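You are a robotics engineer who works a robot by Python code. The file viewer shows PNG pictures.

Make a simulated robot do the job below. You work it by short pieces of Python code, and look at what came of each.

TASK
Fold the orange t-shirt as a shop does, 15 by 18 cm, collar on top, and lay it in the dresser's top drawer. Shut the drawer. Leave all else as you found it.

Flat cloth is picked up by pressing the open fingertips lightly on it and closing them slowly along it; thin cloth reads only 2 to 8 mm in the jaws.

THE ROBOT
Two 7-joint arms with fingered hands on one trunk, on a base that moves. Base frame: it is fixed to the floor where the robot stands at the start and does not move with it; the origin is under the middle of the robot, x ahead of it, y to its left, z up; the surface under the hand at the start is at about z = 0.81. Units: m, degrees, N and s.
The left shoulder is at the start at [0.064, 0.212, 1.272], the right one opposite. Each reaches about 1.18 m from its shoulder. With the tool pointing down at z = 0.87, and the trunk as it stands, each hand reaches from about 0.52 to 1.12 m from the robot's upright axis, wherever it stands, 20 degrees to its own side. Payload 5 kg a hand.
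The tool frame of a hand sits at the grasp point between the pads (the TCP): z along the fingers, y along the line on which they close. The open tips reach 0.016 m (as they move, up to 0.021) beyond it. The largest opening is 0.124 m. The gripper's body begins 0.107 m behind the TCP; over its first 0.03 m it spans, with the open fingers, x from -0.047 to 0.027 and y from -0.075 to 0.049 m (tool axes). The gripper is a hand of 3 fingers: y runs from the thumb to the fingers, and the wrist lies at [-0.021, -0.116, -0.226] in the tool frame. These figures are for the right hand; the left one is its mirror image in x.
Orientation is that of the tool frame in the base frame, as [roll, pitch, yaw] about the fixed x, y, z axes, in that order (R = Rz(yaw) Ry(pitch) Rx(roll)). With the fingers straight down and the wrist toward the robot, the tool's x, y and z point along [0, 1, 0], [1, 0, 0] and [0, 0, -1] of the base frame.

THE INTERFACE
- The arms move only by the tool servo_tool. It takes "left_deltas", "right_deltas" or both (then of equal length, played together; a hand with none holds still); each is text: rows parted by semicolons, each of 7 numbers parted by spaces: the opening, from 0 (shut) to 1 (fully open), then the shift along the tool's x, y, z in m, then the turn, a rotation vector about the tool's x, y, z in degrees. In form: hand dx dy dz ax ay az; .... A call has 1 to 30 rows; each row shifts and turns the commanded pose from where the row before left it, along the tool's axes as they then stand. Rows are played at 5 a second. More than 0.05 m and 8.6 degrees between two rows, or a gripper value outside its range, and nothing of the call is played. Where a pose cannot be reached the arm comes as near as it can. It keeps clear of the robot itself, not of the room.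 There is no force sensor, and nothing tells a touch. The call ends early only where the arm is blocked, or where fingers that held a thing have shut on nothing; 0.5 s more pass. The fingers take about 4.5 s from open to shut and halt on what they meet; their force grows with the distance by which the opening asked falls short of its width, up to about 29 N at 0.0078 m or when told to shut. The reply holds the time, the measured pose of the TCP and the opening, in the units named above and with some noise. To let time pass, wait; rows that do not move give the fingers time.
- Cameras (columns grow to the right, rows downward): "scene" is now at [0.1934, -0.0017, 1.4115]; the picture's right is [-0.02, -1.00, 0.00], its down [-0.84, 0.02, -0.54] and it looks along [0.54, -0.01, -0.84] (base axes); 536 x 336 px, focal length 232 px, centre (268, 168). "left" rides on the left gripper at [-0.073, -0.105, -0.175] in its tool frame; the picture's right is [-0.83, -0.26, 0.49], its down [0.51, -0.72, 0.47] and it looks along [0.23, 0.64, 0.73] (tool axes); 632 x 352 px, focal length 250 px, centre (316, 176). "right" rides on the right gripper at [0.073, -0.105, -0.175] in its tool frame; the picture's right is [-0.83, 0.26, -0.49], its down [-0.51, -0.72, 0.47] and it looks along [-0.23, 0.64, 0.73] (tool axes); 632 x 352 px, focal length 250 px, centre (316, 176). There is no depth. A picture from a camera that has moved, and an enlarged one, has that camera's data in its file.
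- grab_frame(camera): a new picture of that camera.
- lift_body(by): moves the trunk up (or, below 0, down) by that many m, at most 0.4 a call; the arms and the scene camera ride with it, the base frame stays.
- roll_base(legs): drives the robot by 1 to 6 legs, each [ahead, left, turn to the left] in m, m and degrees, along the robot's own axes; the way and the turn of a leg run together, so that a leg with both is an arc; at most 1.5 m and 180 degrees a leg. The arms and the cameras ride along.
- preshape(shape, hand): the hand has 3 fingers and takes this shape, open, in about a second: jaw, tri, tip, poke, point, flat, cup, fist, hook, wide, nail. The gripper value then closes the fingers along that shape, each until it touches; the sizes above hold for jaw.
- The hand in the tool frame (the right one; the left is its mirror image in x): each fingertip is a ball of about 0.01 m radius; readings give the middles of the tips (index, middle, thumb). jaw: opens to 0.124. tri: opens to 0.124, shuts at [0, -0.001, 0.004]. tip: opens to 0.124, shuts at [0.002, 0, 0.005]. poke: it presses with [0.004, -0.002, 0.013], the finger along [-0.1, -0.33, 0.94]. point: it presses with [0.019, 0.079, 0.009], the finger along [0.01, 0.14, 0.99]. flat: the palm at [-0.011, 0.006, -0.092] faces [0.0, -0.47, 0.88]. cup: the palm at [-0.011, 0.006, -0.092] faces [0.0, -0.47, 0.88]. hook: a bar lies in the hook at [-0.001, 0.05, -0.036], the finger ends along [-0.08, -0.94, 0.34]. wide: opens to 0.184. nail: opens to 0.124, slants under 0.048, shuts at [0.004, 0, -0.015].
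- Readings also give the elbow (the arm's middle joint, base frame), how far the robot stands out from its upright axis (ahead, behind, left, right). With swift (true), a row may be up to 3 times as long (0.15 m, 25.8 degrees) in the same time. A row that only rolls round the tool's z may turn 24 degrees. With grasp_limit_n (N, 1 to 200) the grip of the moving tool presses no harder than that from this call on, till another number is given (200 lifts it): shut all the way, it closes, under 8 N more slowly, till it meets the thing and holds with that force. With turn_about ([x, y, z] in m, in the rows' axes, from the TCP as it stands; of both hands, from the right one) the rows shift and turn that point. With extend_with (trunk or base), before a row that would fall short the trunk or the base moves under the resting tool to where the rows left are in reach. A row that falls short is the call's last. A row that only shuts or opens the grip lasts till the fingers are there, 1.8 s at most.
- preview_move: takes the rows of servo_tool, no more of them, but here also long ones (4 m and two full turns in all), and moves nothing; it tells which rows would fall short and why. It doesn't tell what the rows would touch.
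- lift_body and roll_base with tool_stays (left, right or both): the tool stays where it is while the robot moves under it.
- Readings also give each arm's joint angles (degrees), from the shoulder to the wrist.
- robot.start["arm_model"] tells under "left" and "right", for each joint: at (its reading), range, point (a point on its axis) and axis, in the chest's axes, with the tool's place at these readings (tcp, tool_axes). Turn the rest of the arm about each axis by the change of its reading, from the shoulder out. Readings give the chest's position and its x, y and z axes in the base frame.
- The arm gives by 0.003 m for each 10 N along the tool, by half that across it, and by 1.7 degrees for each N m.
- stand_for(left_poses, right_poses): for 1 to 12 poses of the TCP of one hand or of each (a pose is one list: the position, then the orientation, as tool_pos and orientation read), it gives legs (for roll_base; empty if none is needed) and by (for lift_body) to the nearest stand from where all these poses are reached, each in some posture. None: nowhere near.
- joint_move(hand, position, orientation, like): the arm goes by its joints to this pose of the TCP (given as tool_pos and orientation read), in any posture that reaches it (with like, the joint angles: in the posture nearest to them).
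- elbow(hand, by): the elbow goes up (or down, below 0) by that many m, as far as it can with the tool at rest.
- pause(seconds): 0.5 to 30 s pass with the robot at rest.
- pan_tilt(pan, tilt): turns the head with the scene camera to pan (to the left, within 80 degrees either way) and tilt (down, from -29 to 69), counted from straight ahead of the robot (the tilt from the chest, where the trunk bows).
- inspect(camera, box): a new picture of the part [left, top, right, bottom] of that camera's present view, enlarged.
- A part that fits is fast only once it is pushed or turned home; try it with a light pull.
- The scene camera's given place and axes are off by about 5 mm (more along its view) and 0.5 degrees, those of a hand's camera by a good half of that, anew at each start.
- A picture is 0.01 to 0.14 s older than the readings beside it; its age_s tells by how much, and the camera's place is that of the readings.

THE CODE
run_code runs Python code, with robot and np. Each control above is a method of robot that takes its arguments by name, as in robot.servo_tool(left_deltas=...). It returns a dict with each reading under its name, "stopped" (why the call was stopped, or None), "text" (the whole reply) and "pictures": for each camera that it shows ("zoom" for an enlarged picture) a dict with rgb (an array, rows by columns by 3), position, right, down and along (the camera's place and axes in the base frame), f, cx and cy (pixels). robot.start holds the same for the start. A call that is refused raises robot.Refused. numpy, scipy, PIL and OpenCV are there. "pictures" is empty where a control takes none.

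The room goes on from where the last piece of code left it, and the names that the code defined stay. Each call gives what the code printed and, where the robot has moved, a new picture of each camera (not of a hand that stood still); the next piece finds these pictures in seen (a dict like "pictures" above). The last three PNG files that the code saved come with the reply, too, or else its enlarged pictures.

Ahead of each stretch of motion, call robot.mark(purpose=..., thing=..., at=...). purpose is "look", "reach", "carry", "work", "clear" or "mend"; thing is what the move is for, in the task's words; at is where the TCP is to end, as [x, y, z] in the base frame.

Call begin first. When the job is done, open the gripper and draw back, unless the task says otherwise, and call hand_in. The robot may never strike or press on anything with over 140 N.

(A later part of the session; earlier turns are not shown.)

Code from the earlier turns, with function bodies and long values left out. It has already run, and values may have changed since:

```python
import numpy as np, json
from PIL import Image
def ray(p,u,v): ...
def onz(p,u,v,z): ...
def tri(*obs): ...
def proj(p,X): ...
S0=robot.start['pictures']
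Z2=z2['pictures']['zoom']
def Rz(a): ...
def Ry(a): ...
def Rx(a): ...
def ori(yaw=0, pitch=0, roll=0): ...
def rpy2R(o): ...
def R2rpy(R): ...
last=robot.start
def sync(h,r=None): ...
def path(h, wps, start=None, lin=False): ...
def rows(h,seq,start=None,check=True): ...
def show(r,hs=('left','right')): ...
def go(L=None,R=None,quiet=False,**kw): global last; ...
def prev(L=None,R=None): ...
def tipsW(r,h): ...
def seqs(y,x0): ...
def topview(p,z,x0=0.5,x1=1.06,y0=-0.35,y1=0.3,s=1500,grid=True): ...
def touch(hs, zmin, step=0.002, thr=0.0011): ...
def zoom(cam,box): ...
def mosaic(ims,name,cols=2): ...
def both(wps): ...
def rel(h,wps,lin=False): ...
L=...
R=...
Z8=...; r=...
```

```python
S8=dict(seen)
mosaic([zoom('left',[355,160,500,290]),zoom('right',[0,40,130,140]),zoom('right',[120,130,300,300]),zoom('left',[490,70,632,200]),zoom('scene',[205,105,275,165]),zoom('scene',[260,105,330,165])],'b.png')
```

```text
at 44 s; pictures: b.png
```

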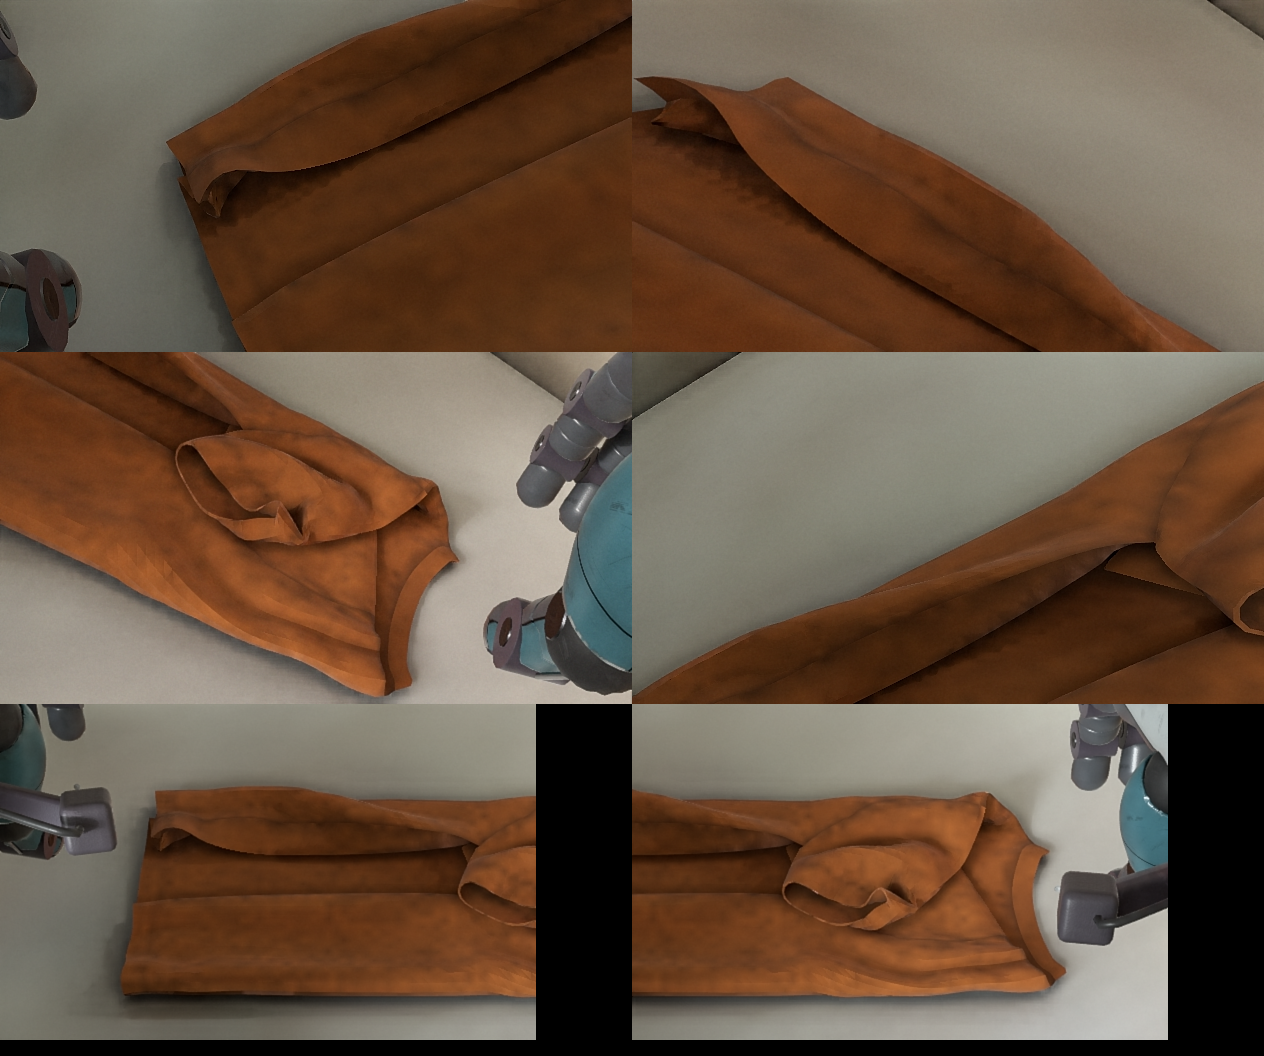

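```python
def bx(box,u,v,W=632,H=352):
    # pixel of a zoom picture -> pixel of the full picture
    l,t,r_,b=box;s=min(W/(r_-l),H/(b-t));return (l+r_)/2+(u-W/2)/s,(t+b)/2+(v-H/2)/s
print('cuff low corner',tri((S8['right'],142,178),(Z8,294,198),(S8['left'],611,158)))
print('cuff crumple',tri((S8['right'],192,204),(Z8,364,200)))
print('pit2',tri((S8['right'],170,168),(S8['left'],591,141)))
print('hem far top',tri((S8['left'],373,212),(S8['right'],43,63)))
print('hem flap tip',tri((S8['left'],385,234),(S8['right'],2,62)))
print('neck far',tri((S8['right'],279,231),(Z8,483,173)))
print('neck near',tri((S8['right'],256,291),(Z8,495,258)))
mosaic([topview(S8['left'],0.818,0.57,0.82,-0.22,0.2,1600),topview(S8['right'],0.818,0.57,0.82,-0.22,0.2,1600)],'c.png')
def P(*a): return np.array(a,float)
for xl,xr in((0.735,0.63),(0.63,0.735)):
    L=[(P(xl,0.14,0.90),ori(-45),0.4),(P(xl,0.135,0.83),ori(-90),0.4),(P(xl,0.0,0.99),ori(-90,-5),0.4),(P(xl,-0.16,0.87),ori(-90,-15),0.4)]
    R=[(P(xr,0.0,0.92),ori(45),0.4),(P(xr,0.135,0.83),ori(90),0.4),(P(xr,0.0,0.99),ori(90,15),0.4),(P(xr,-0.16,0.87),ori(90,30),0.4)]
    prev(L,R)
```

```text
cuff low corner (array([ 0.6633, -0.0364,  0.8475]), [0.004741387300709228, 0.004438804854499541, 0.004243488818338473])
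cuff crumple (array([ 0.6718, -0.0895,  0.8324]), [0.000993949772531953, 0.0009939497725321277])
pit2 (array([ 0.6906, -0.0493,  0.845 ]), [0.0006405129924523898, 0.0006405129924527178])
hem far top (array([0.7571, 0.1432, 0.8295]), [0.00018911565397038626, 0.00018911565397048167])
hem flap tip (array([0.7115, 0.14  , 0.8399]), [0.0015988610039499682, 0.0015988610039498429])
neck far (array([ 0.7465, -0.2081,  0.779 ]), [0.0002262035558239017, 0.0002262035558237419])
neck near (array([ 0.6099, -0.1869,  0.8356]), [0.0010103029066885556, 0.0010103029066884902])
every row is in reach
left fingertips at the last pose, as now bent (base frame): [[0.727, -0.189, 0.857], [0.751, -0.189, 0.857], [0.735, -0.127, 0.875]]
right fingertips at the last pose, as now bent (base frame): [[0.621, -0.13, 0.882], [0.646, -0.13, 0.882], [0.63, -0.187, 0.851]]
every row is in reach
left fingertips at the last pose, as now bent (base frame): [[0.622, -0.189, 0.857], [0.646, -0.189, 0.857], [0.63, -0.127, 0.876]]
right fingertips at the last pose, as now bent (base frame): [[0.726, -0.13, 0.882], [0.751, -0.13, 0.882], [0.735, -0.187, 0.851]]
at 44 s; pictures: scene, c.png
```

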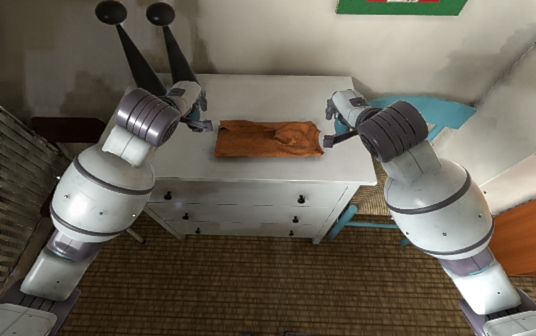

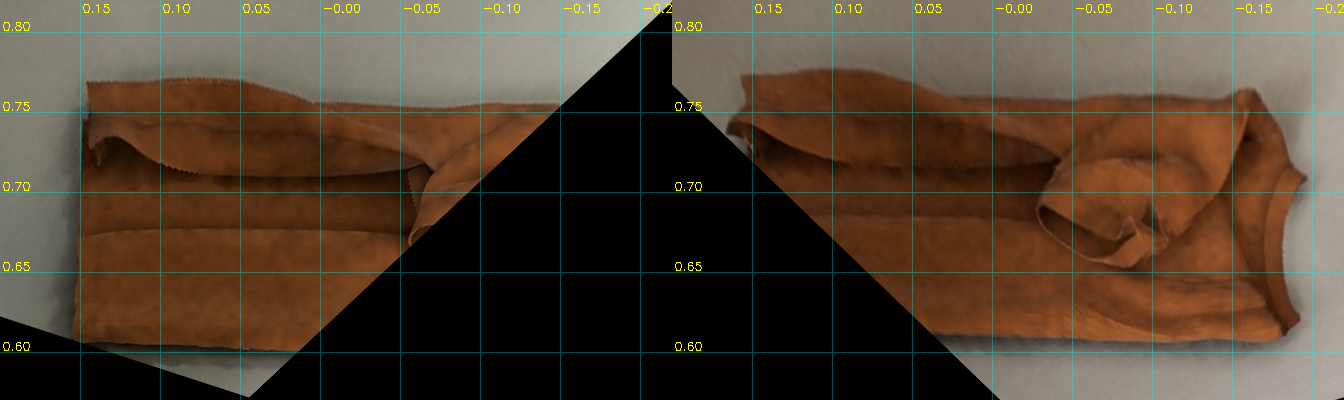

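```python
robot.mark(purpose='reach',thing='orange t-shirt',at=[0.632,0.13,0.831])
L=path('left',[(8,(0.72,0.165,0.915),ori(-55,10),0.355),(5,(0.727,0.135,0.89),ori(-90,5),0.355),(3,(0.727,0.126,0.868),ori(-90,5),0.355)])
R=path('right',[(8,(0.632,0.0,0.92),ori(55,8),0.355),(5,(0.632,0.115,0.89),ori(90,0),0.355),(3,(0.632,0.130,0.865),ori(90,-1.5),0.355)])
r=robot.preview_move(left_deltas=rows('left',L),right_deltas=rows('right',R));print(r['text'])
if 'fall short' not in r['text']:
    r=go(L,R)
```

```text
every row is in reach
left fingertips at the last pose, as now bent (base frame): [[0.719, 0.094, 0.866], [0.743, 0.094, 0.865], [0.727, 0.159, 0.862]]
right fingertips at the last pose, as now bent (base frame): [[0.622, 0.162, 0.859], [0.647, 0.162, 0.859], [0.631, 0.097, 0.863]]
t 48.1 stopped None
left pos [0.7265, 0.1268, 0.8681] err mm [-0.5  0.8  0.1] rot err [-0.1  0.2  0.2] w 0.0446
   tips [[-0.0085, 0.0319, 0.0054], [0.0157, 0.0324, 0.0054], [-0.0003, -0.0325, 0.0027]] q [67.0, 33.8, -38.1, 88.1, 85.7, -82.1, -56.7] elbow [0.363, 0.46, 0.9888]
right pos [0.6312, 0.1298, 0.8657] err mm [-0.8 -0.2  0.7] rot err [0.2 0.  0.1] w 0.0437
   tips [[0.008, 0.0324, 0.0055], [-0.0155, 0.0319, 0.0052], [-0.0002, -0.0335, 0.0028]] q [67.6, 15.7, -50.0, 98.2, 64.0, -82.3, -31.0] elbow [0.4019, -0.3139, 0.9458]
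at 48 s; pictures: scene, right, left
```

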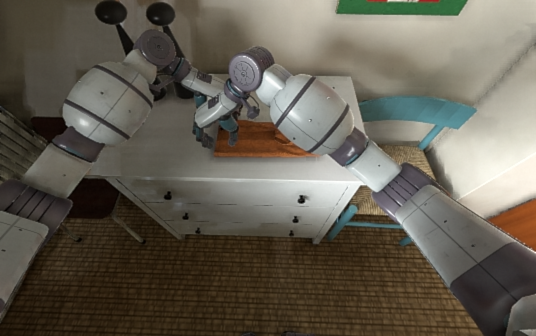

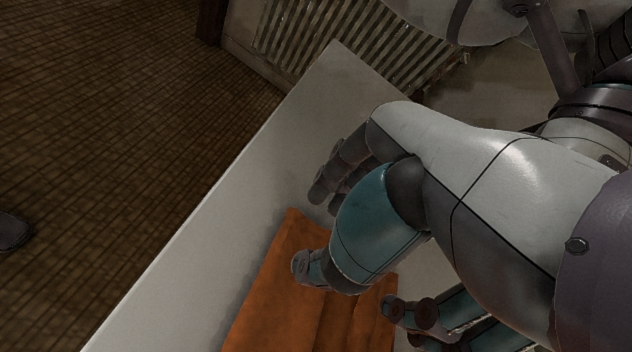

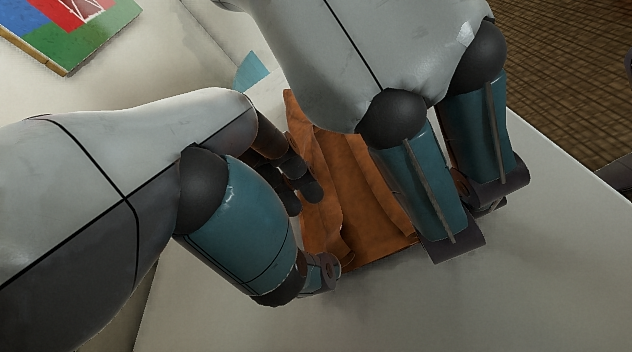

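```python
S9=dict(seen)
import cv2
def marks(p,pts,col=(0,255,0)):
    im=np.ascontiguousarray(p['rgb']).copy()
    for X in pts:
        u,v=proj(p,X);cv2.circle(im,(int(round(u)),int(round(v))),4,col,1)
    return im
pts=[(t[0],t[1],0.816) for h in('left','right') for t in tipsW(last,h)]
a=zoom('left',[250,150,450,300]);b=zoom('right',[230,180,430,350])
mosaic([marks(a,pts),marks(b,pts)],'b.png')
mosaic([topview(S9['left'],0.818,0.57,0.82,-0.1,0.22,2000),topview(S9['right'],0.818,0.57,0.82,-0.1,0.22,2000)],'c.png')
```

```text
at 48 s; pictures: b.png, c.png
```

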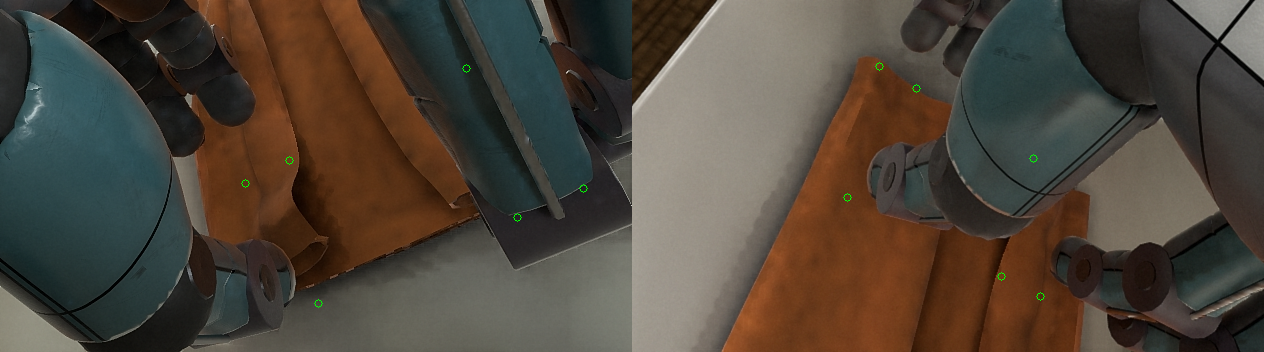

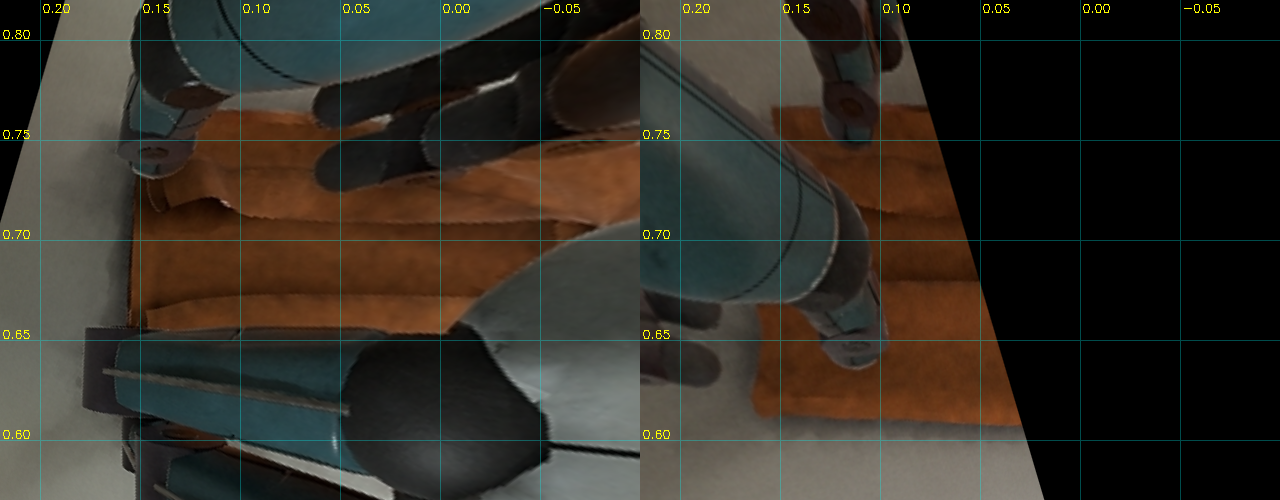

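```python
robot.mark(purpose='reach',thing='orange t-shirt',at=[0.634,0.117,0.83])
L=path('left',[(4,(0.730,0.132,0.840),None,None),(2,(0.730,0.132,0.833),None,None)])
R=path('right',[(4,(0.634,0.136,0.840),None,None),(2,(0.634,0.136,0.833),None,None)])
r=go(L,R)
touch(('left','right'),0.820,step=0.002,thr=0.0016)
show(last)
```

```text
t 49.8 stopped None
left pos [0.7298, 0.1326, 0.8327] err mm [-0.2  0.6 -0.3] rot err [-0.1  0.2  0.2] w 0.0446
   tips [[-0.0085, 0.0319, 0.0054], [0.0157, 0.0324, 0.0054], [-0.0003, -0.0325, 0.0027]] q [65.4, 33.3, -38.4, 85.4, 84.9, -80.6, -60.0] elbow [0.3559, 0.4558, 0.979]
right pos [0.6331, 0.1361, 0.8333] err mm [-0.9  0.1  0.3] rot err [0.2 0.1 0.1] w 0.0437
   tips [[0.008, 0.0324, 0.0055], [-0.0155, 0.0319, 0.0052], [-0.0002, -0.0335, 0.0028]] q [66.1, 15.1, -51.1, 95.8, 62.7, -79.9, -33.0] elbow [0.3929, -0.31, 0.9359]
{'left': (np.float64(0.831), 0.8318, [[0.0319, 0.0054], [0.0324, 0.0054], [-0.0325, 0.0027]]), 'right': (np.float64(0.831), 0.8313, [[0.0324, 0.0055], [0.0319, 0.0052], [-0.0335, 0.0028]])}
{'left': (np.float64(0.829), 0.8322, [[0.0319, 0.0054], [0.0324, 0.0054], [-0.032, 0.0039]]), 'right': (np.float64(0.829), 0.8302, [[0.0324, 0.0055], [0.0319, 0.0052], [-0.0335, 0.0028]])}
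t 50.9 stopped None
left pos [0.7298, 0.133, 0.8322] err mm [-0.2  1.   3.2] rot err [0.2 0.1 0.2] w 0.0433
   tips [[-0.0085, 0.0319, 0.0054], [0.0157, 0.0324, 0.0054], [-0.0004, -0.032, 0.0039]] q [65.4, 33.2, -38.5, 85.3, 84.7, -80.6, -60.0] elbow [0.3558, 0.455, 0.979]
right pos [0.6321, 0.1356, 0.8302] err mm [-1.9 -0.4  1.2] rot err [0.1 0.  0.1] w 0.0438
   tips [[0.008, 0.0324, 0.0055], [-0.0155, 0.0319, 0.0052], [-0.0002, -0.0335, 0.0028]] q [65.9, 15.1, -51.2, 95.7, 62.5, -79.7, -33.2] elbow [0.3921, -0.31, 0.9361]
at 51 s; pictures: scene, right, left
```

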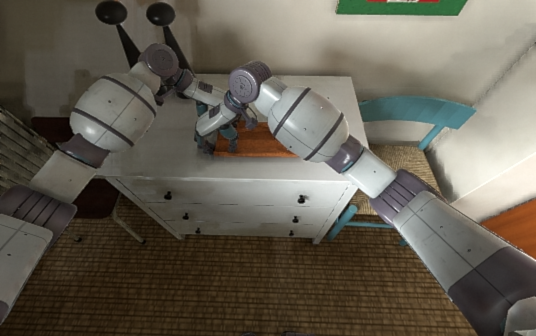

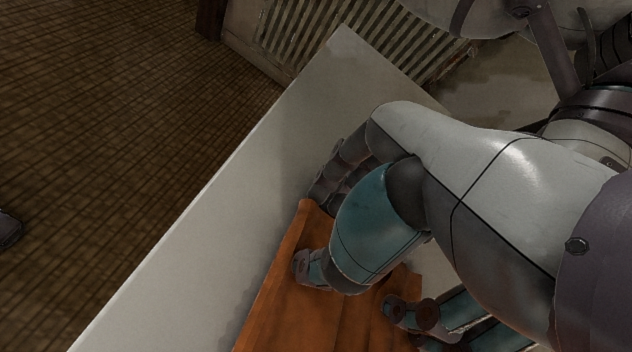

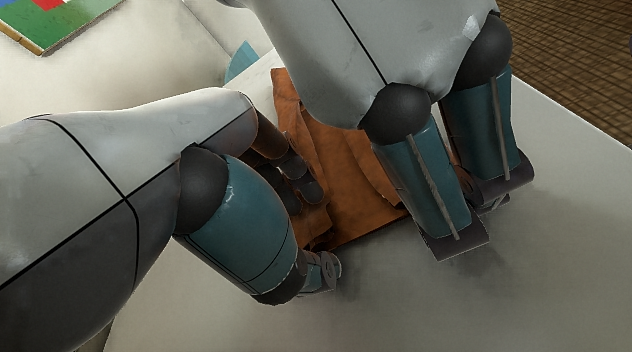

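```python
L=rel('left',[(12,(0,-0.020,-0.0005),ori(-90,2),0.0),(2,(0,-0.020,-0.0005),None,0.0)],lin=True)
R=rel('right',[(1,(0,-0.002,-0.001),None,0.325),(11,(0,-0.023,-0.0015),ori(90,0),0.0),(2,(0,-0.023,-0.0015),None,0.0)],lin=True)
r=go(L,R)
mosaic([zoom('left',[250,150,450,300]),zoom('right',[230,180,430,350])],'b.png')
```

```text
t 54.1 stopped None
left pos [0.7289, 0.1119, 0.8306] err mm [-1.1 -0.1  2.1] rot err [-0.3 -0.   0.1] w 0.0053
   tips [[-0.009, 0.0126, 0.004], [0.0165, 0.0079, 0.002], [-0.0015, -0.0067, 0.0019]] q [66.6, 31.7, -40.5, 86.0, 81.6, -80.8, -57.1] elbow [0.366, 0.4431, 0.9791]
right pos [0.6325, 0.1127, 0.8287] err mm [-1.5 -0.3  1.2] rot err [-0.   0.3  0.1] w 0.0056
   tips [[0.008, 0.0121, 0.0048], [-0.0146, 0.0087, 0.0035], [0.0014, -0.0088, 0.0011]] q [64.7, 17.5, -49.6, 96.9, 64.6, -79.1, -35.0] elbow [0.382, -0.33, 0.9328]
at 54 s; pictures: scene, right, left, b.png
```

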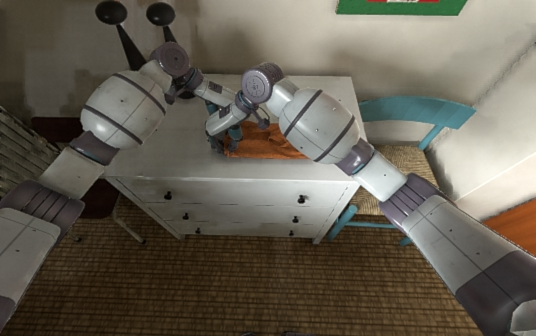

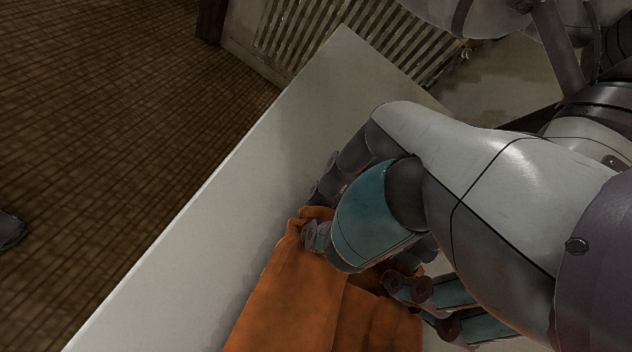

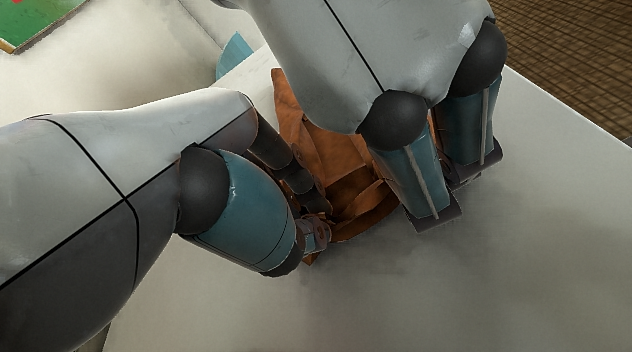

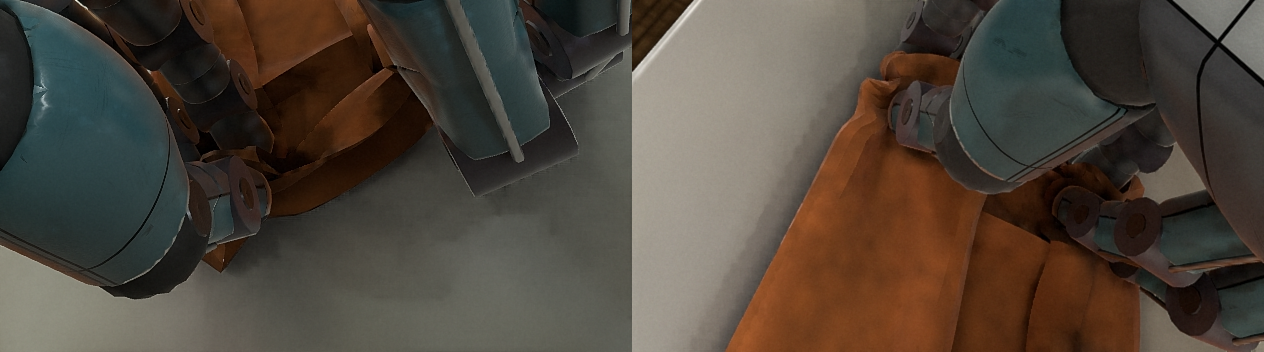

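```python
robot.mark(purpose='work',thing='orange t-shirt',at=[0.632,-0.145,0.858])
def pair(wps):
    L=path('left',[(n,(0.729+dx,y-0.001,z),ori(-90,pl),None) for n,dx,y,z,pl,pr in wps])
    R=path('right',[(n,(0.633+dx,y,z),ori(90,pr),None) for n,dx,y,z,pl,pr in wps])
    return L,R
L,R=pair([(2,0,0.111,0.842,2,0),(4,0,0.095,0.885,0,3),(4,-0.001,0.046,0.93,-4,9),(4,-0.002,-0.02,0.946,-8,15)])
r=robot.preview_move(left_deltas=rows('left',L),right_deltas=rows('right',R));print(r['text'])
if 'fall short' not in r['text']:
    r=go(L,R)
    a=zoom('scene',[215,85,345,170])
```

```text
every row is in reach
left fingertips at the last pose, as now bent (base frame): [[0.717, -0.033, 0.94], [0.742, -0.028, 0.943], [0.725, -0.015, 0.946]]
right fingertips at the last pose, as now bent (base frame): [[0.623, -0.007, 0.944], [0.646, -0.011, 0.945], [0.63, -0.027, 0.943]]
t 57.8 stopped None
left pos [0.7272, -0.0201, 0.9464] err mm [0.2 0.9 0.4] rot err [-0.   0.2  0.1] w 0.0047
   tips [[-0.0057, 0.0123, 0.0036], [0.0157, 0.0079, 0.0018], [-0.0001, -0.0049, 0.0011]] q [80.1, 20.9, -48.8, 89.0, 73.4, -90.1, -37.1] elbow [0.455, 0.3572, 1.034]
right pos [0.6304, -0.0194, 0.9459] err mm [-0.6  0.6 -0.1] rot err [0.1 0.1 0.1] w 0.004
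   tips [[0.0043, 0.0113, 0.0051], [-0.0161, 0.0089, 0.0033], [-0.0023, -0.0066, 0.0001]] q [60.2, 30.6, -32.4, 107.1, 85.3, -79.8, -42.0] elbow [0.3359, -0.439, 0.9479]
at 58 s; pictures: scene, right, left, 091_zoom.png
```

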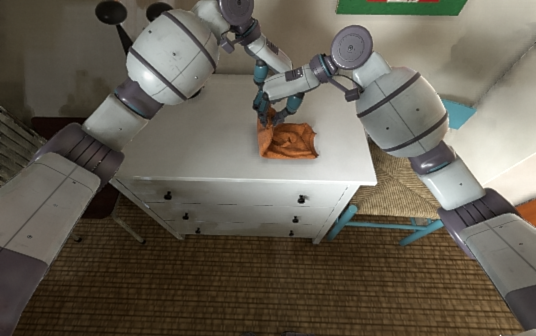

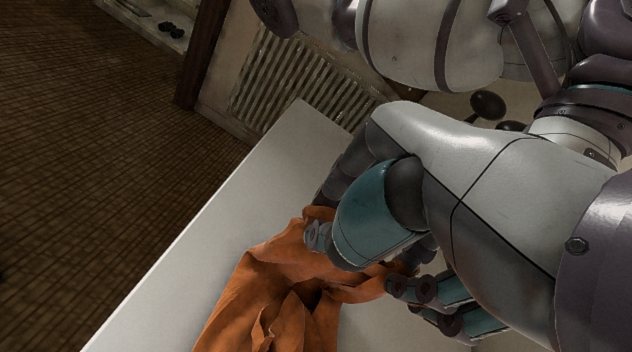

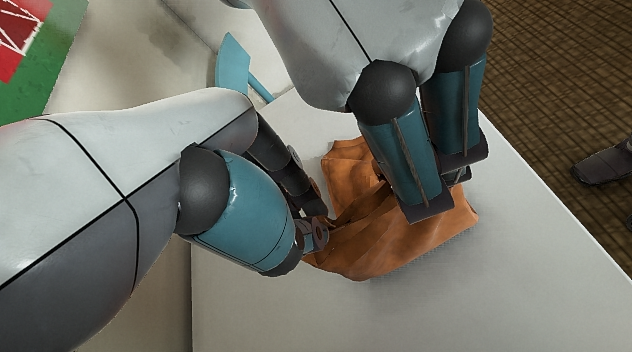

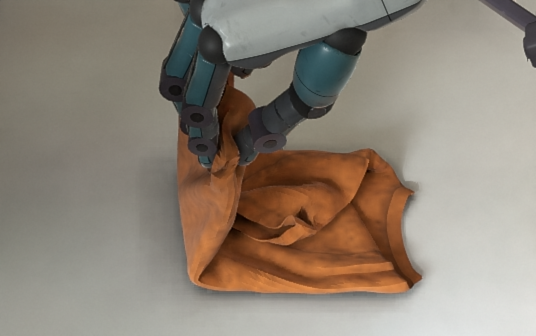

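```python
S10=dict(seen);Z10=a
Image.fromarray(topview(a,0.82,0.55,0.85,-0.25,0.1,2200)).save('a.png')
mosaic([zoom('left',[280,120,500,300]),zoom('right',[180,190,440,352])],'b.png')
print(onz(Z10,412,194,0.822),onz(Z10,422,279,0.826),onz(Z10,192,280,0.822))
print(onz(Z8,483,173,0.822),onz(Z8,495,258,0.826))
```

```text
[ 0.697  -0.1741  0.822 ] [ 0.6066 -0.169   0.826 ] [0.6127 0.0115 0.822 ]
[ 0.7086 -0.1939  0.822 ] [ 0.6171 -0.189   0.826 ]
at 58 s; pictures: a.png, b.png
```

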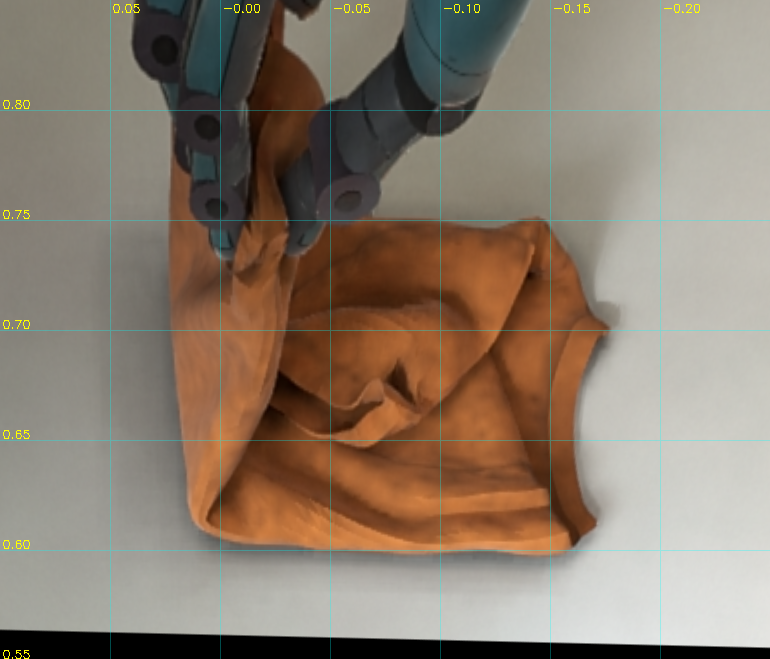

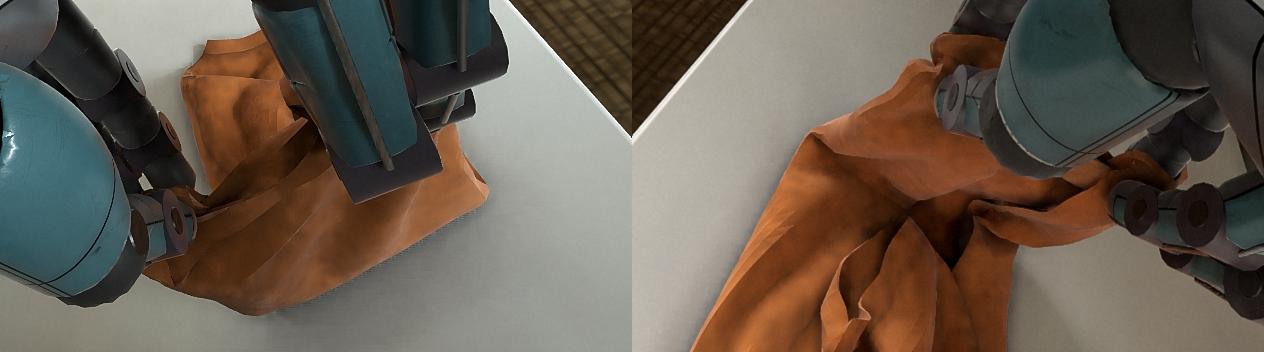

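```python
L,R=pair([(3,-0.004,-0.058,0.932,-12,21),(4,-0.007,-0.102,0.89,-16,27),(3,-0.008,-0.120,0.861,-18,30)])
r=robot.preview_move(left_deltas=rows('left',L),right_deltas=rows('right',R));print(r['text'])
if 'fall short' not in r['text']:
    r=go(L,R)
    a=zoom('scene',[235,95,345,170]);Z11=a
    Image.fromarray(a['rgb']).save('z.png')
    Image.fromarray(topview(a,0.825,0.55,0.85,-0.25,0.1,2200)).save('a.png')
```

```text
every row is in reach
left fingertips at the last pose, as now bent (base frame): [[0.715, -0.132, 0.853], [0.736, -0.128, 0.857], [0.721, -0.116, 0.862]]
right fingertips at the last pose, as now bent (base frame): [[0.621, -0.107, 0.862], [0.641, -0.111, 0.862], [0.627, -0.126, 0.856]]
t 60.2 stopped None
left pos [0.7205, -0.1212, 0.8605] err mm [-0.5 -0.2 -0.5] rot err [-0.1  0.4  0.3] w 0.0047
   tips [[-0.0057, 0.0123, 0.0036], [0.0157, 0.0079, 0.0018], [-0.0001, -0.0049, 0.0011]] q [80.9, 9.4, -58.7, 78.8, 62.5, -88.5, -33.3] elbow [0.4721, 0.2591, 1.024]
right pos [0.6253, -0.1196, 0.8604] err mm [ 0.3  0.4 -0.6] rot err [-0.2 -0.1  0.1] w 0.004
   tips [[0.0043, 0.0113, 0.0051], [-0.0161, 0.0089, 0.0033], [-0.0023, -0.0066, 0.0001]] q [45.1, 34.9, -20.3, 98.6, 101.4, -76.5, -66.9] elbow [0.237, -0.475, 0.91]
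at 60 s; pictures: scene, right, left, z.png, a.png
```

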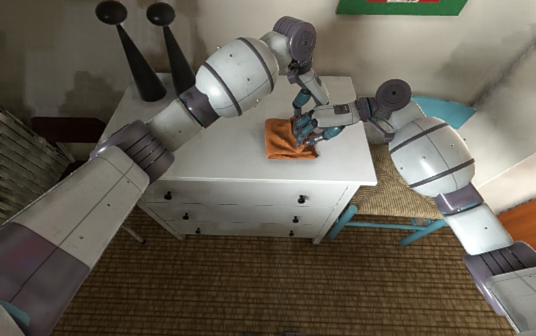

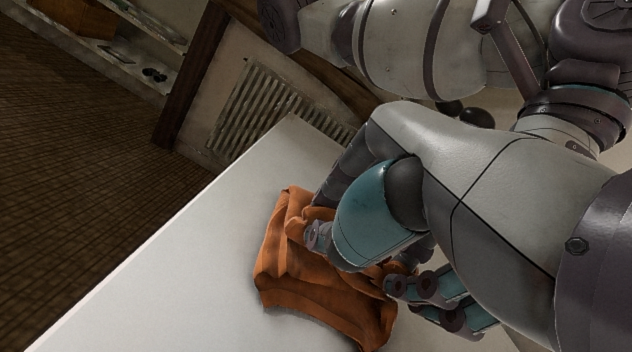

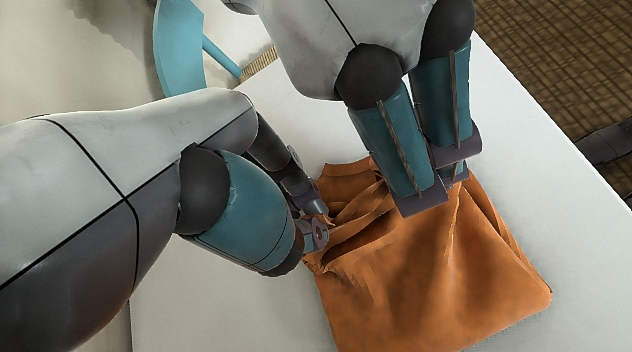

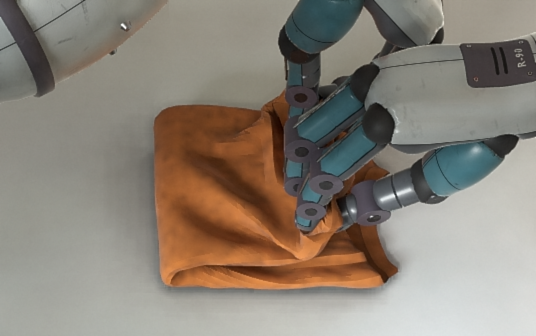

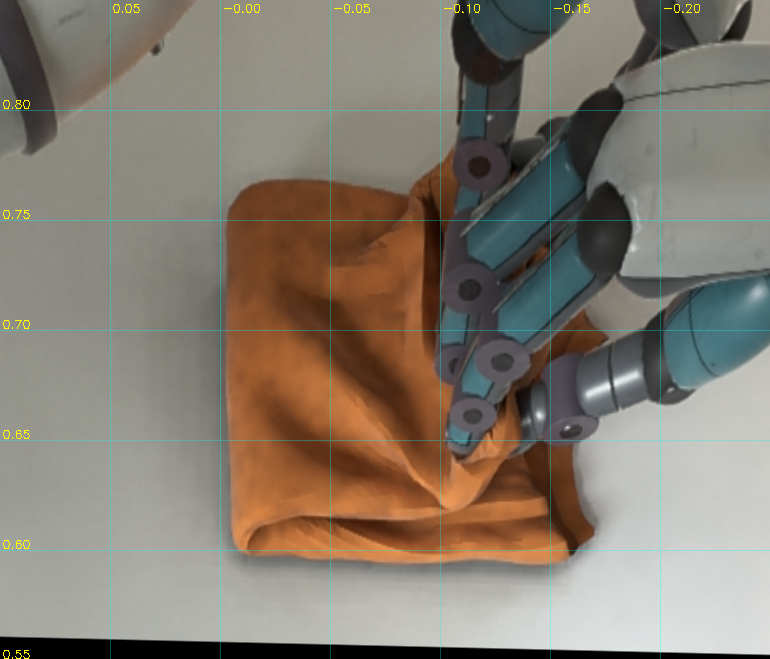

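```python
robot.mark(purpose='clear',thing='orange t-shirt',at=[0.63,-0.22,0.93])
L=rel('left',[(2,(0,-0.004,-0.003),None,0.0),(6,(0,-0.016,0.001),None,0.24),(4,(0,-0.04,0.014),None,0.3),(4,(0,-0.035,0.065),ori(-85,-8),0.4),(8,(-0.03,0.22,0.10),ori(-40,10),0.5)])
R=rel('right',[(2,(0,-0.004,-0.003),None,0.0),(6,(0,-0.016,0.001),None,0.24),(4,(0,-0.04,0.014),None,0.3),(4,(0,-0.07,0.06),ori(85,25),0.4),(8,(0.0,-0.12,0.08),ori(40,20),0.5)])
r=robot.preview_move(left_deltas=rows('left',L),right_deltas=rows('right',R));print(r['text'])
if 'fall short' not in r['text']:
    r=go(L,R)
    a=zoom('scene',[245,105,335,165]);Z12=a
    Image.fromarray(a['rgb']).save('z.png')
    Image.fromarray(topview(a,0.828,0.55,0.85,-0.25,0.1,2200)).save('a.png')
```

```text
Traceback (most recent call last):
  File "code32", line 5, in <module>
    r=robot.preview_move(left_deltas=rows('left',L),right_deltas=rows('right',R));print(r['text'])
                                     ~~~~^^^^^^^^^^
  File "code4", line 34, in rows
    if check: assert np.linalg.norm(d)<=0.0499 and (np.linalg.norm(w)<=8.55),(h,len(out),d,w)
                     ^^^^^^^^^^^^^^^^^^^^^^^^^^^^^^^^^^^^^^^^^^^^^^^^^^^^^^^
AssertionError: ('left', 23, array([ 0.0312, -0.0401, -0.0058]), array([-2.1328,  0.0986, -5.6464]))
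at 60 s; pictures: none, as the robot has not moved
```

```python
robot.mark(purpose='clear',thing='orange t-shirt',at=[0.625,-0.24,0.94])
L=rel('left',[(2,(0,-0.004,-0.003),None,0.0),(6,(0,-0.016,0.001),None,0.24),(4,(0,-0.04,0.014),None,0.3),(4,(0,-0.035,0.065),ori(-85,-8),0.4),(11,(-0.03,0.22,0.10),ori(-40,10),0.5)])
R=rel('right',[(2,(0,-0.004,-0.003),None,0.0),(6,(0,-0.016,0.001),None,0.24),(4,(0,-0.04,0.014),None,0.3),(4,(0,-0.07,0.06),ori(85,25),0.4),(11,(0.0,-0.12,0.08),ori(40,20),0.5)])
r=robot.preview_move(left_deltas=rows('left',L),right_deltas=rows('right',R));print(r['text'])
if 'fall short' not in r['text']:
    r=go(L,R)
    a=zoom('scene',[245,105,335,165]);Z12=a
    Image.fromarray(a['rgb']).save('z.png')
    Image.fromarray(topview(a,0.828,0.55,0.85,-0.25,0.1,2200)).save('a.png')
```

```text
every row is in reach
left fingertips at the last pose, as now bent (base frame): [[0.697, 0.086, 0.959], [0.707, 0.105, 0.961], [0.687, 0.102, 0.959]]
right fingertips at the last pose, as now bent (base frame): [[0.633, -0.228, 0.94], [0.643, -0.246, 0.941], [0.622, -0.245, 0.937]]
t 66.5 stopped None
left pos [0.6906, 0.0985, 0.9617] err mm [-0.4 -0.5  0.7] rot err [0.1 0.1 0.2] w 0.0606
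   tips [[-0.009, 0.0402, 0.0054], [0.0165, 0.0401, 0.0052], [-0.0003, -0.0421, 0.0037]] q [58.2, 38.4, -32.3, 118.4, 49.7, -72.4, 8.7] elbow [0.305, 0.494, 0.968]
right pos [0.6261, -0.2407, 0.9408] err mm [ 1.1 -0.7 -0.2] rot err [0.  0.1 0.2] w 0.0607
   tips [[0.0088, 0.0396, 0.0051], [-0.0155, 0.0403, 0.0047], [-0.0001, -0.0425, 0.0023]] q [29.9, 48.7, -5.7, 124.8, 63.7, -56.9, -9.4] elbow [0.1299, -0.569, 0.9589]
at 66 s; pictures: scene, right, left, z.png, a.png
```

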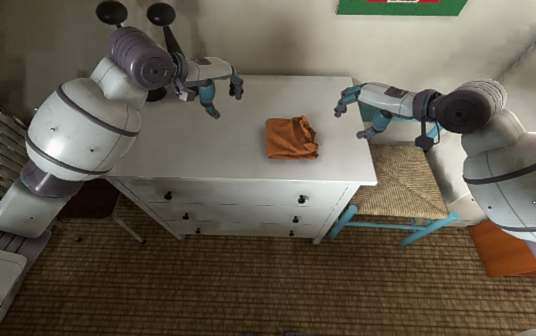

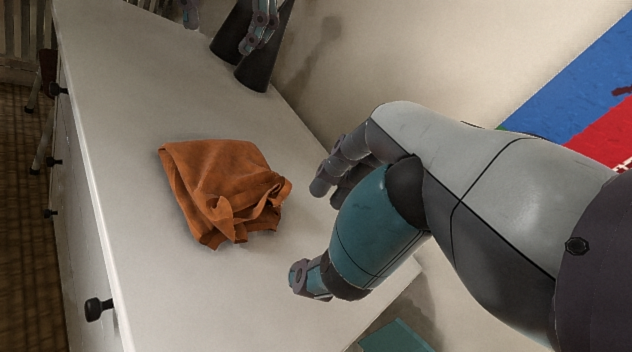

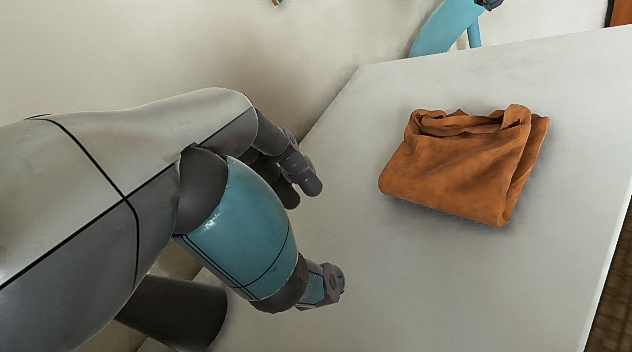

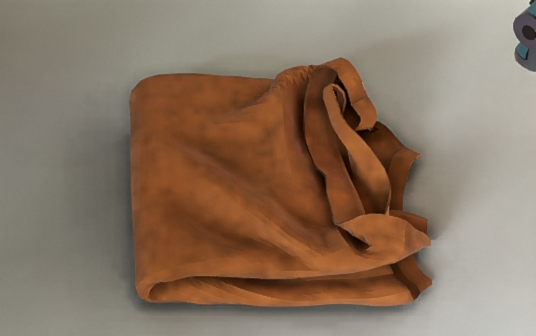

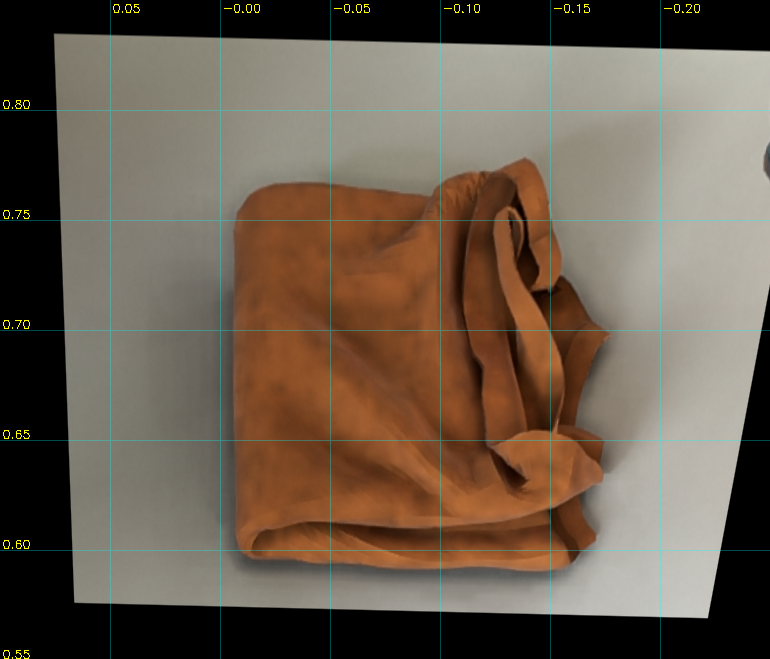

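```python
S12=dict(seen)
a=zoom('left',[365,90,565,240]);b=zoom('right',[145,120,305,260])
A12,B12=a,b
im=[np.array(Image.fromarray(x['rgb']).resize((1264,704),Image.LANCZOS)) for x in(a,b)]
Image.fromarray(im[0]).save('a.png');Image.fromarray(im[1]).save('b.png')
```

```text
at 66 s; pictures: a.png, b.png
```

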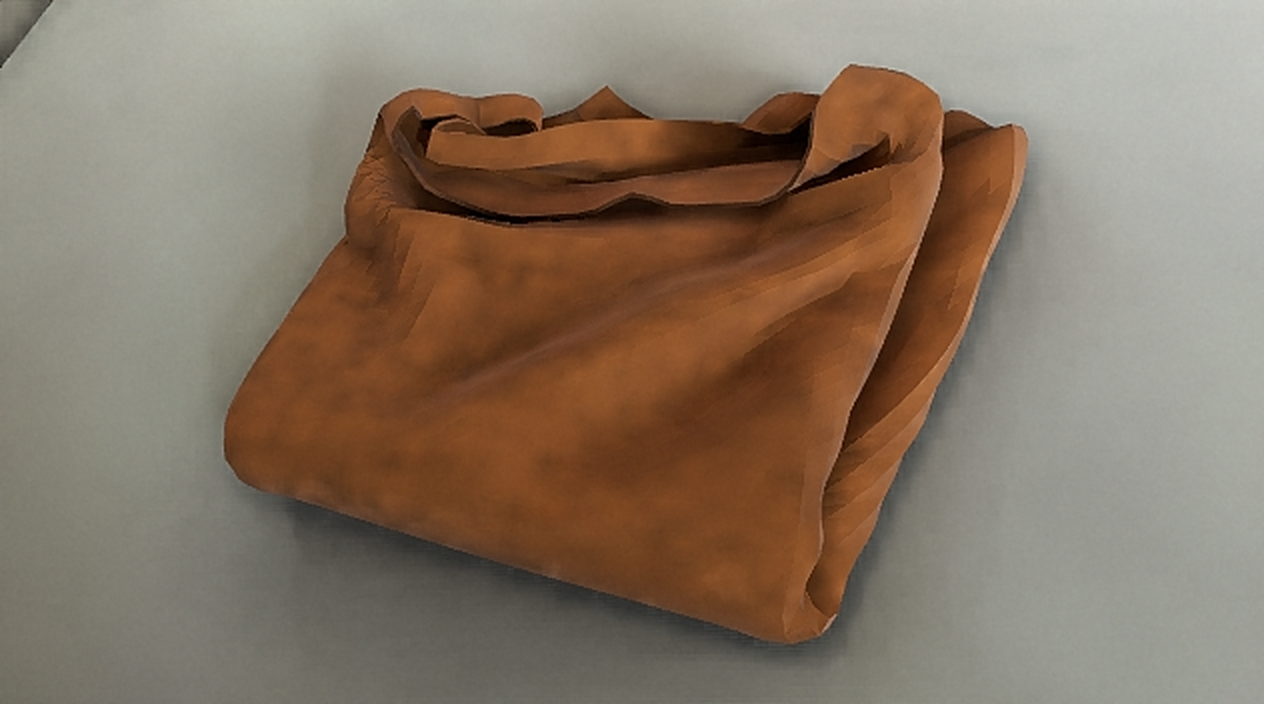

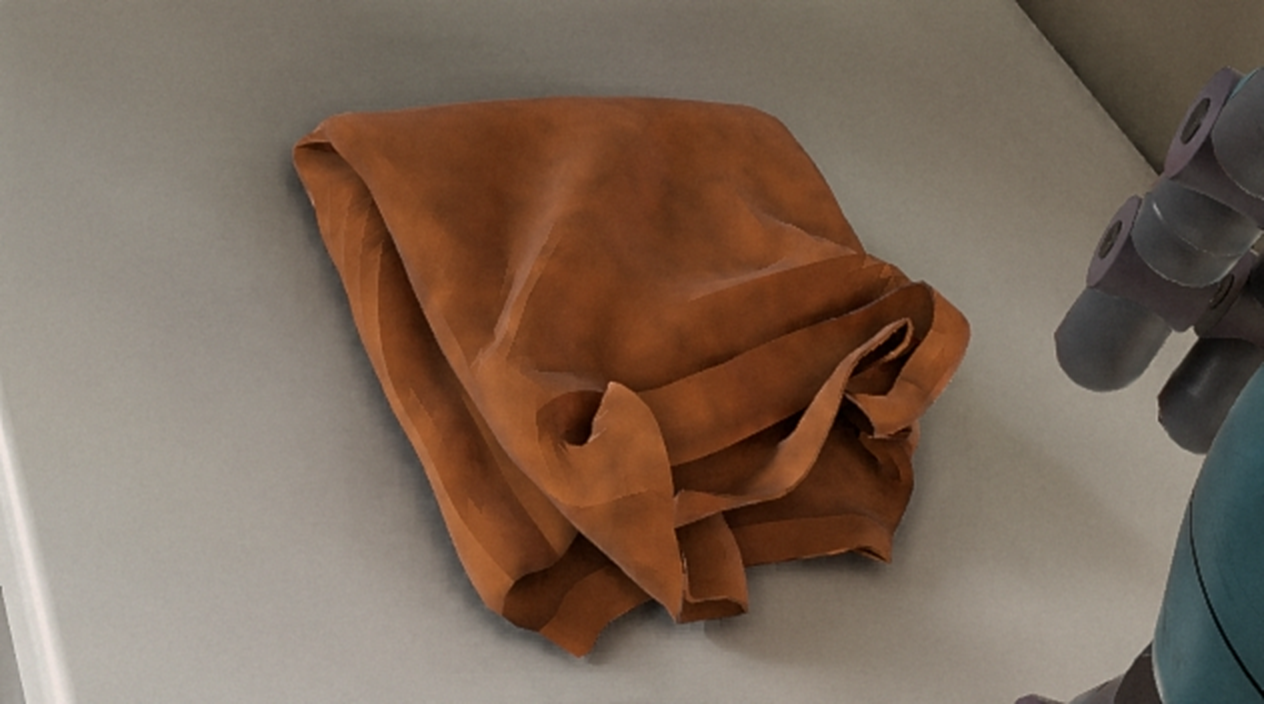

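```python
def T3(l=None,r=None,s=None):
    o=[]
    if l:o.append((A12,l[0]/2,l[1]/2))
    if r:o.append((B12,r[0]/2,r[1]/2))
    if s:o.append((Z12,*s))
    X,e=tri(*o);return X,np.round(np.array(e)*1000,1)
print('curl near',T3((790,192),(613,383),(335,225)))
print('tip near',T3((852,66),(683,620),(432,240)))
print('curl far',T3((412,105),(928,283),(335,68)))
print('neck far',T3((607,86),(890,562),(420,154)))
print('fold near',T3((835,620),(295,150),(143,297)))
print('knobR',tri((S12['right'],93,309),(Z2,414,160)))
print('knobL',tri((S12['right'],53,89),(Z2,177,153),(S0['left'],311,193)))
k1=zoom('right',[70,280,140,335]);k2=zoom('scene',[285,180,320,210]);k3=zoom('right',[30,60,100,115]);k4=zoom('scene',[150,175,190,205])
mosaic([k1,k2,k3,k4],'b.png')
```

```text
curl near (array([ 0.6279, -0.1214,  0.8488]), array([4.9, 4.2, 5.1]))
tip near (array([ 0.6264, -0.1786,  0.8354]), array([3.6, 4.4, 6.6]))
curl far (array([ 0.7181, -0.1251,  0.8776]), array([2. , 1.9, 3.2]))
neck far (array([ 0.6916, -0.1806,  0.8315]), array([3.6, 3.6, 6. ]))
fold near (array([ 0.596 , -0.0155,  0.8275]), array([6.4, 4.9, 5.7]))
knobR (array([ 0.5304, -0.129 ,  0.6603]), [0.0007162964868364318, 0.0007162964868364746])
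knobL (array([0.559 , 0.3451, 0.6583]), [0.0009528631294974965, 0.001665435401556375, 0.0023852808410767105])
at 66 s; pictures: b.png
```

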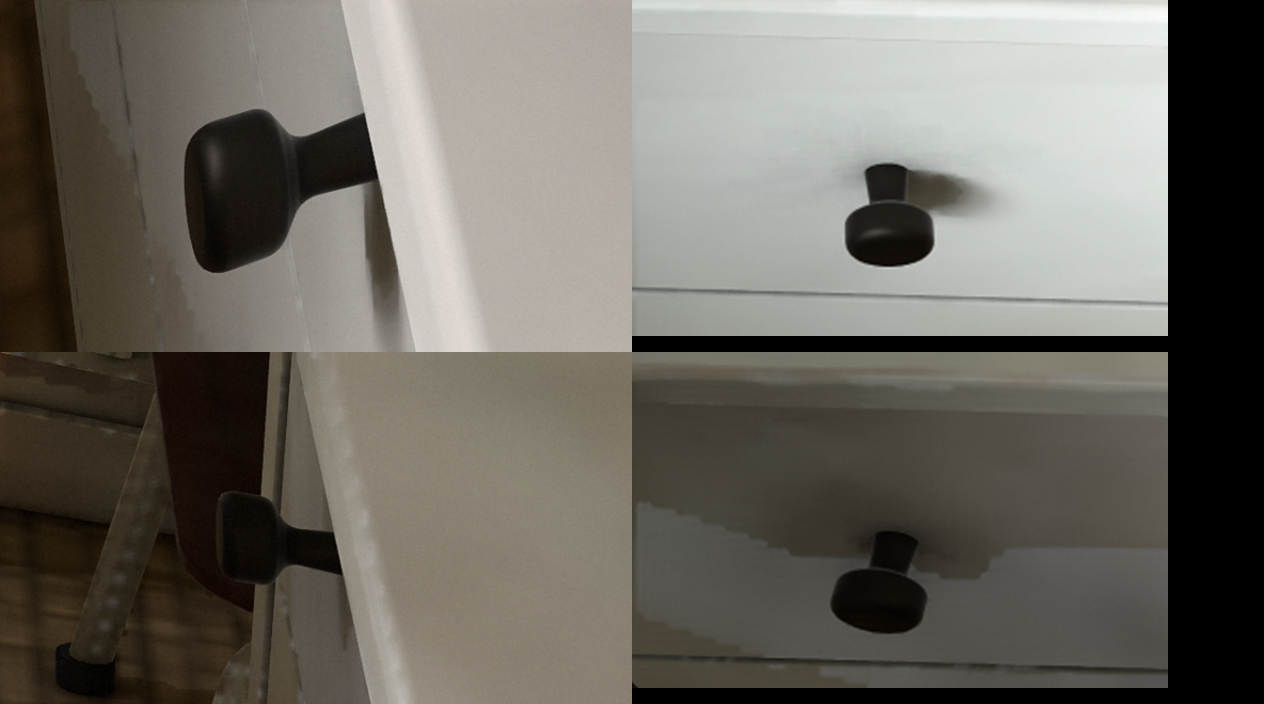

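```python
robot.mark(purpose='work',thing='orange t-shirt',at=[0.676,-0.075,0.853])
L=path('left',[(9,(0.68,0.0,0.90),ori(-80,25),0.1),(4,(0.676,-0.03,0.855),ori(-85,26),0.0),(3,(0.676,-0.03,0.840),None,0.0)])
R=path('right',[(9,(0.668,-0.125,0.925),ori(2,5,18),0.58),(4,(0.676,-0.078,0.885),ori(0,3,20),0.58),(3,(0.676,-0.076,0.856),None,0.58)])
r=robot.preview_move(left_deltas=rows('left',L),right_deltas=rows('right',R));print(r['text'])
if 'fall short' not in r['text']:
    r=go(L,R)
    a=zoom('scene',[235,95,345,170])
```

```text
every row is in reach
left fingertips at the last pose, as now bent (base frame): [[0.67, -0.069, 0.853], [0.695, -0.066, 0.853], [0.673, 0.006, 0.818]]
right fingertips at the last pose, as now bent (base frame): [[0.716, -0.066, 0.856], [0.716, -0.09, 0.847], [0.634, -0.074, 0.851]]
t 70.2 stopped None
left pos [0.676, -0.0298, 0.8403] err mm [0.  0.2 0.3] rot err [0.2 0.1 0.1] w 0.0
   tips [[-0.0108, 0.0047, 0.0061], [0.0161, -0.0012, 0.0033], [0.0011, -0.0035, 0.0033]] q [55.7, 27.4, -37.5, 94.6, 89.3, -62.4, -55.4] elbow [0.3151, 0.413, 0.916]
right pos [0.6754, -0.0755, 0.8554] err mm [-0.6  0.5 -0.6] rot err [0.1 0.  0.3] w 0.0707
   tips [[0.0076, 0.0455, 0.0051], [-0.016, 0.0449, 0.0054], [-0.0001, -0.0461, 0.0043]] q [39.8, 22.2, -22.1, 118.5, 22.3, -78.4, 40.2] elbow [0.2161, -0.3798, 0.849]
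at 70 s; pictures: scene, right, left, 111_zoom.png
```

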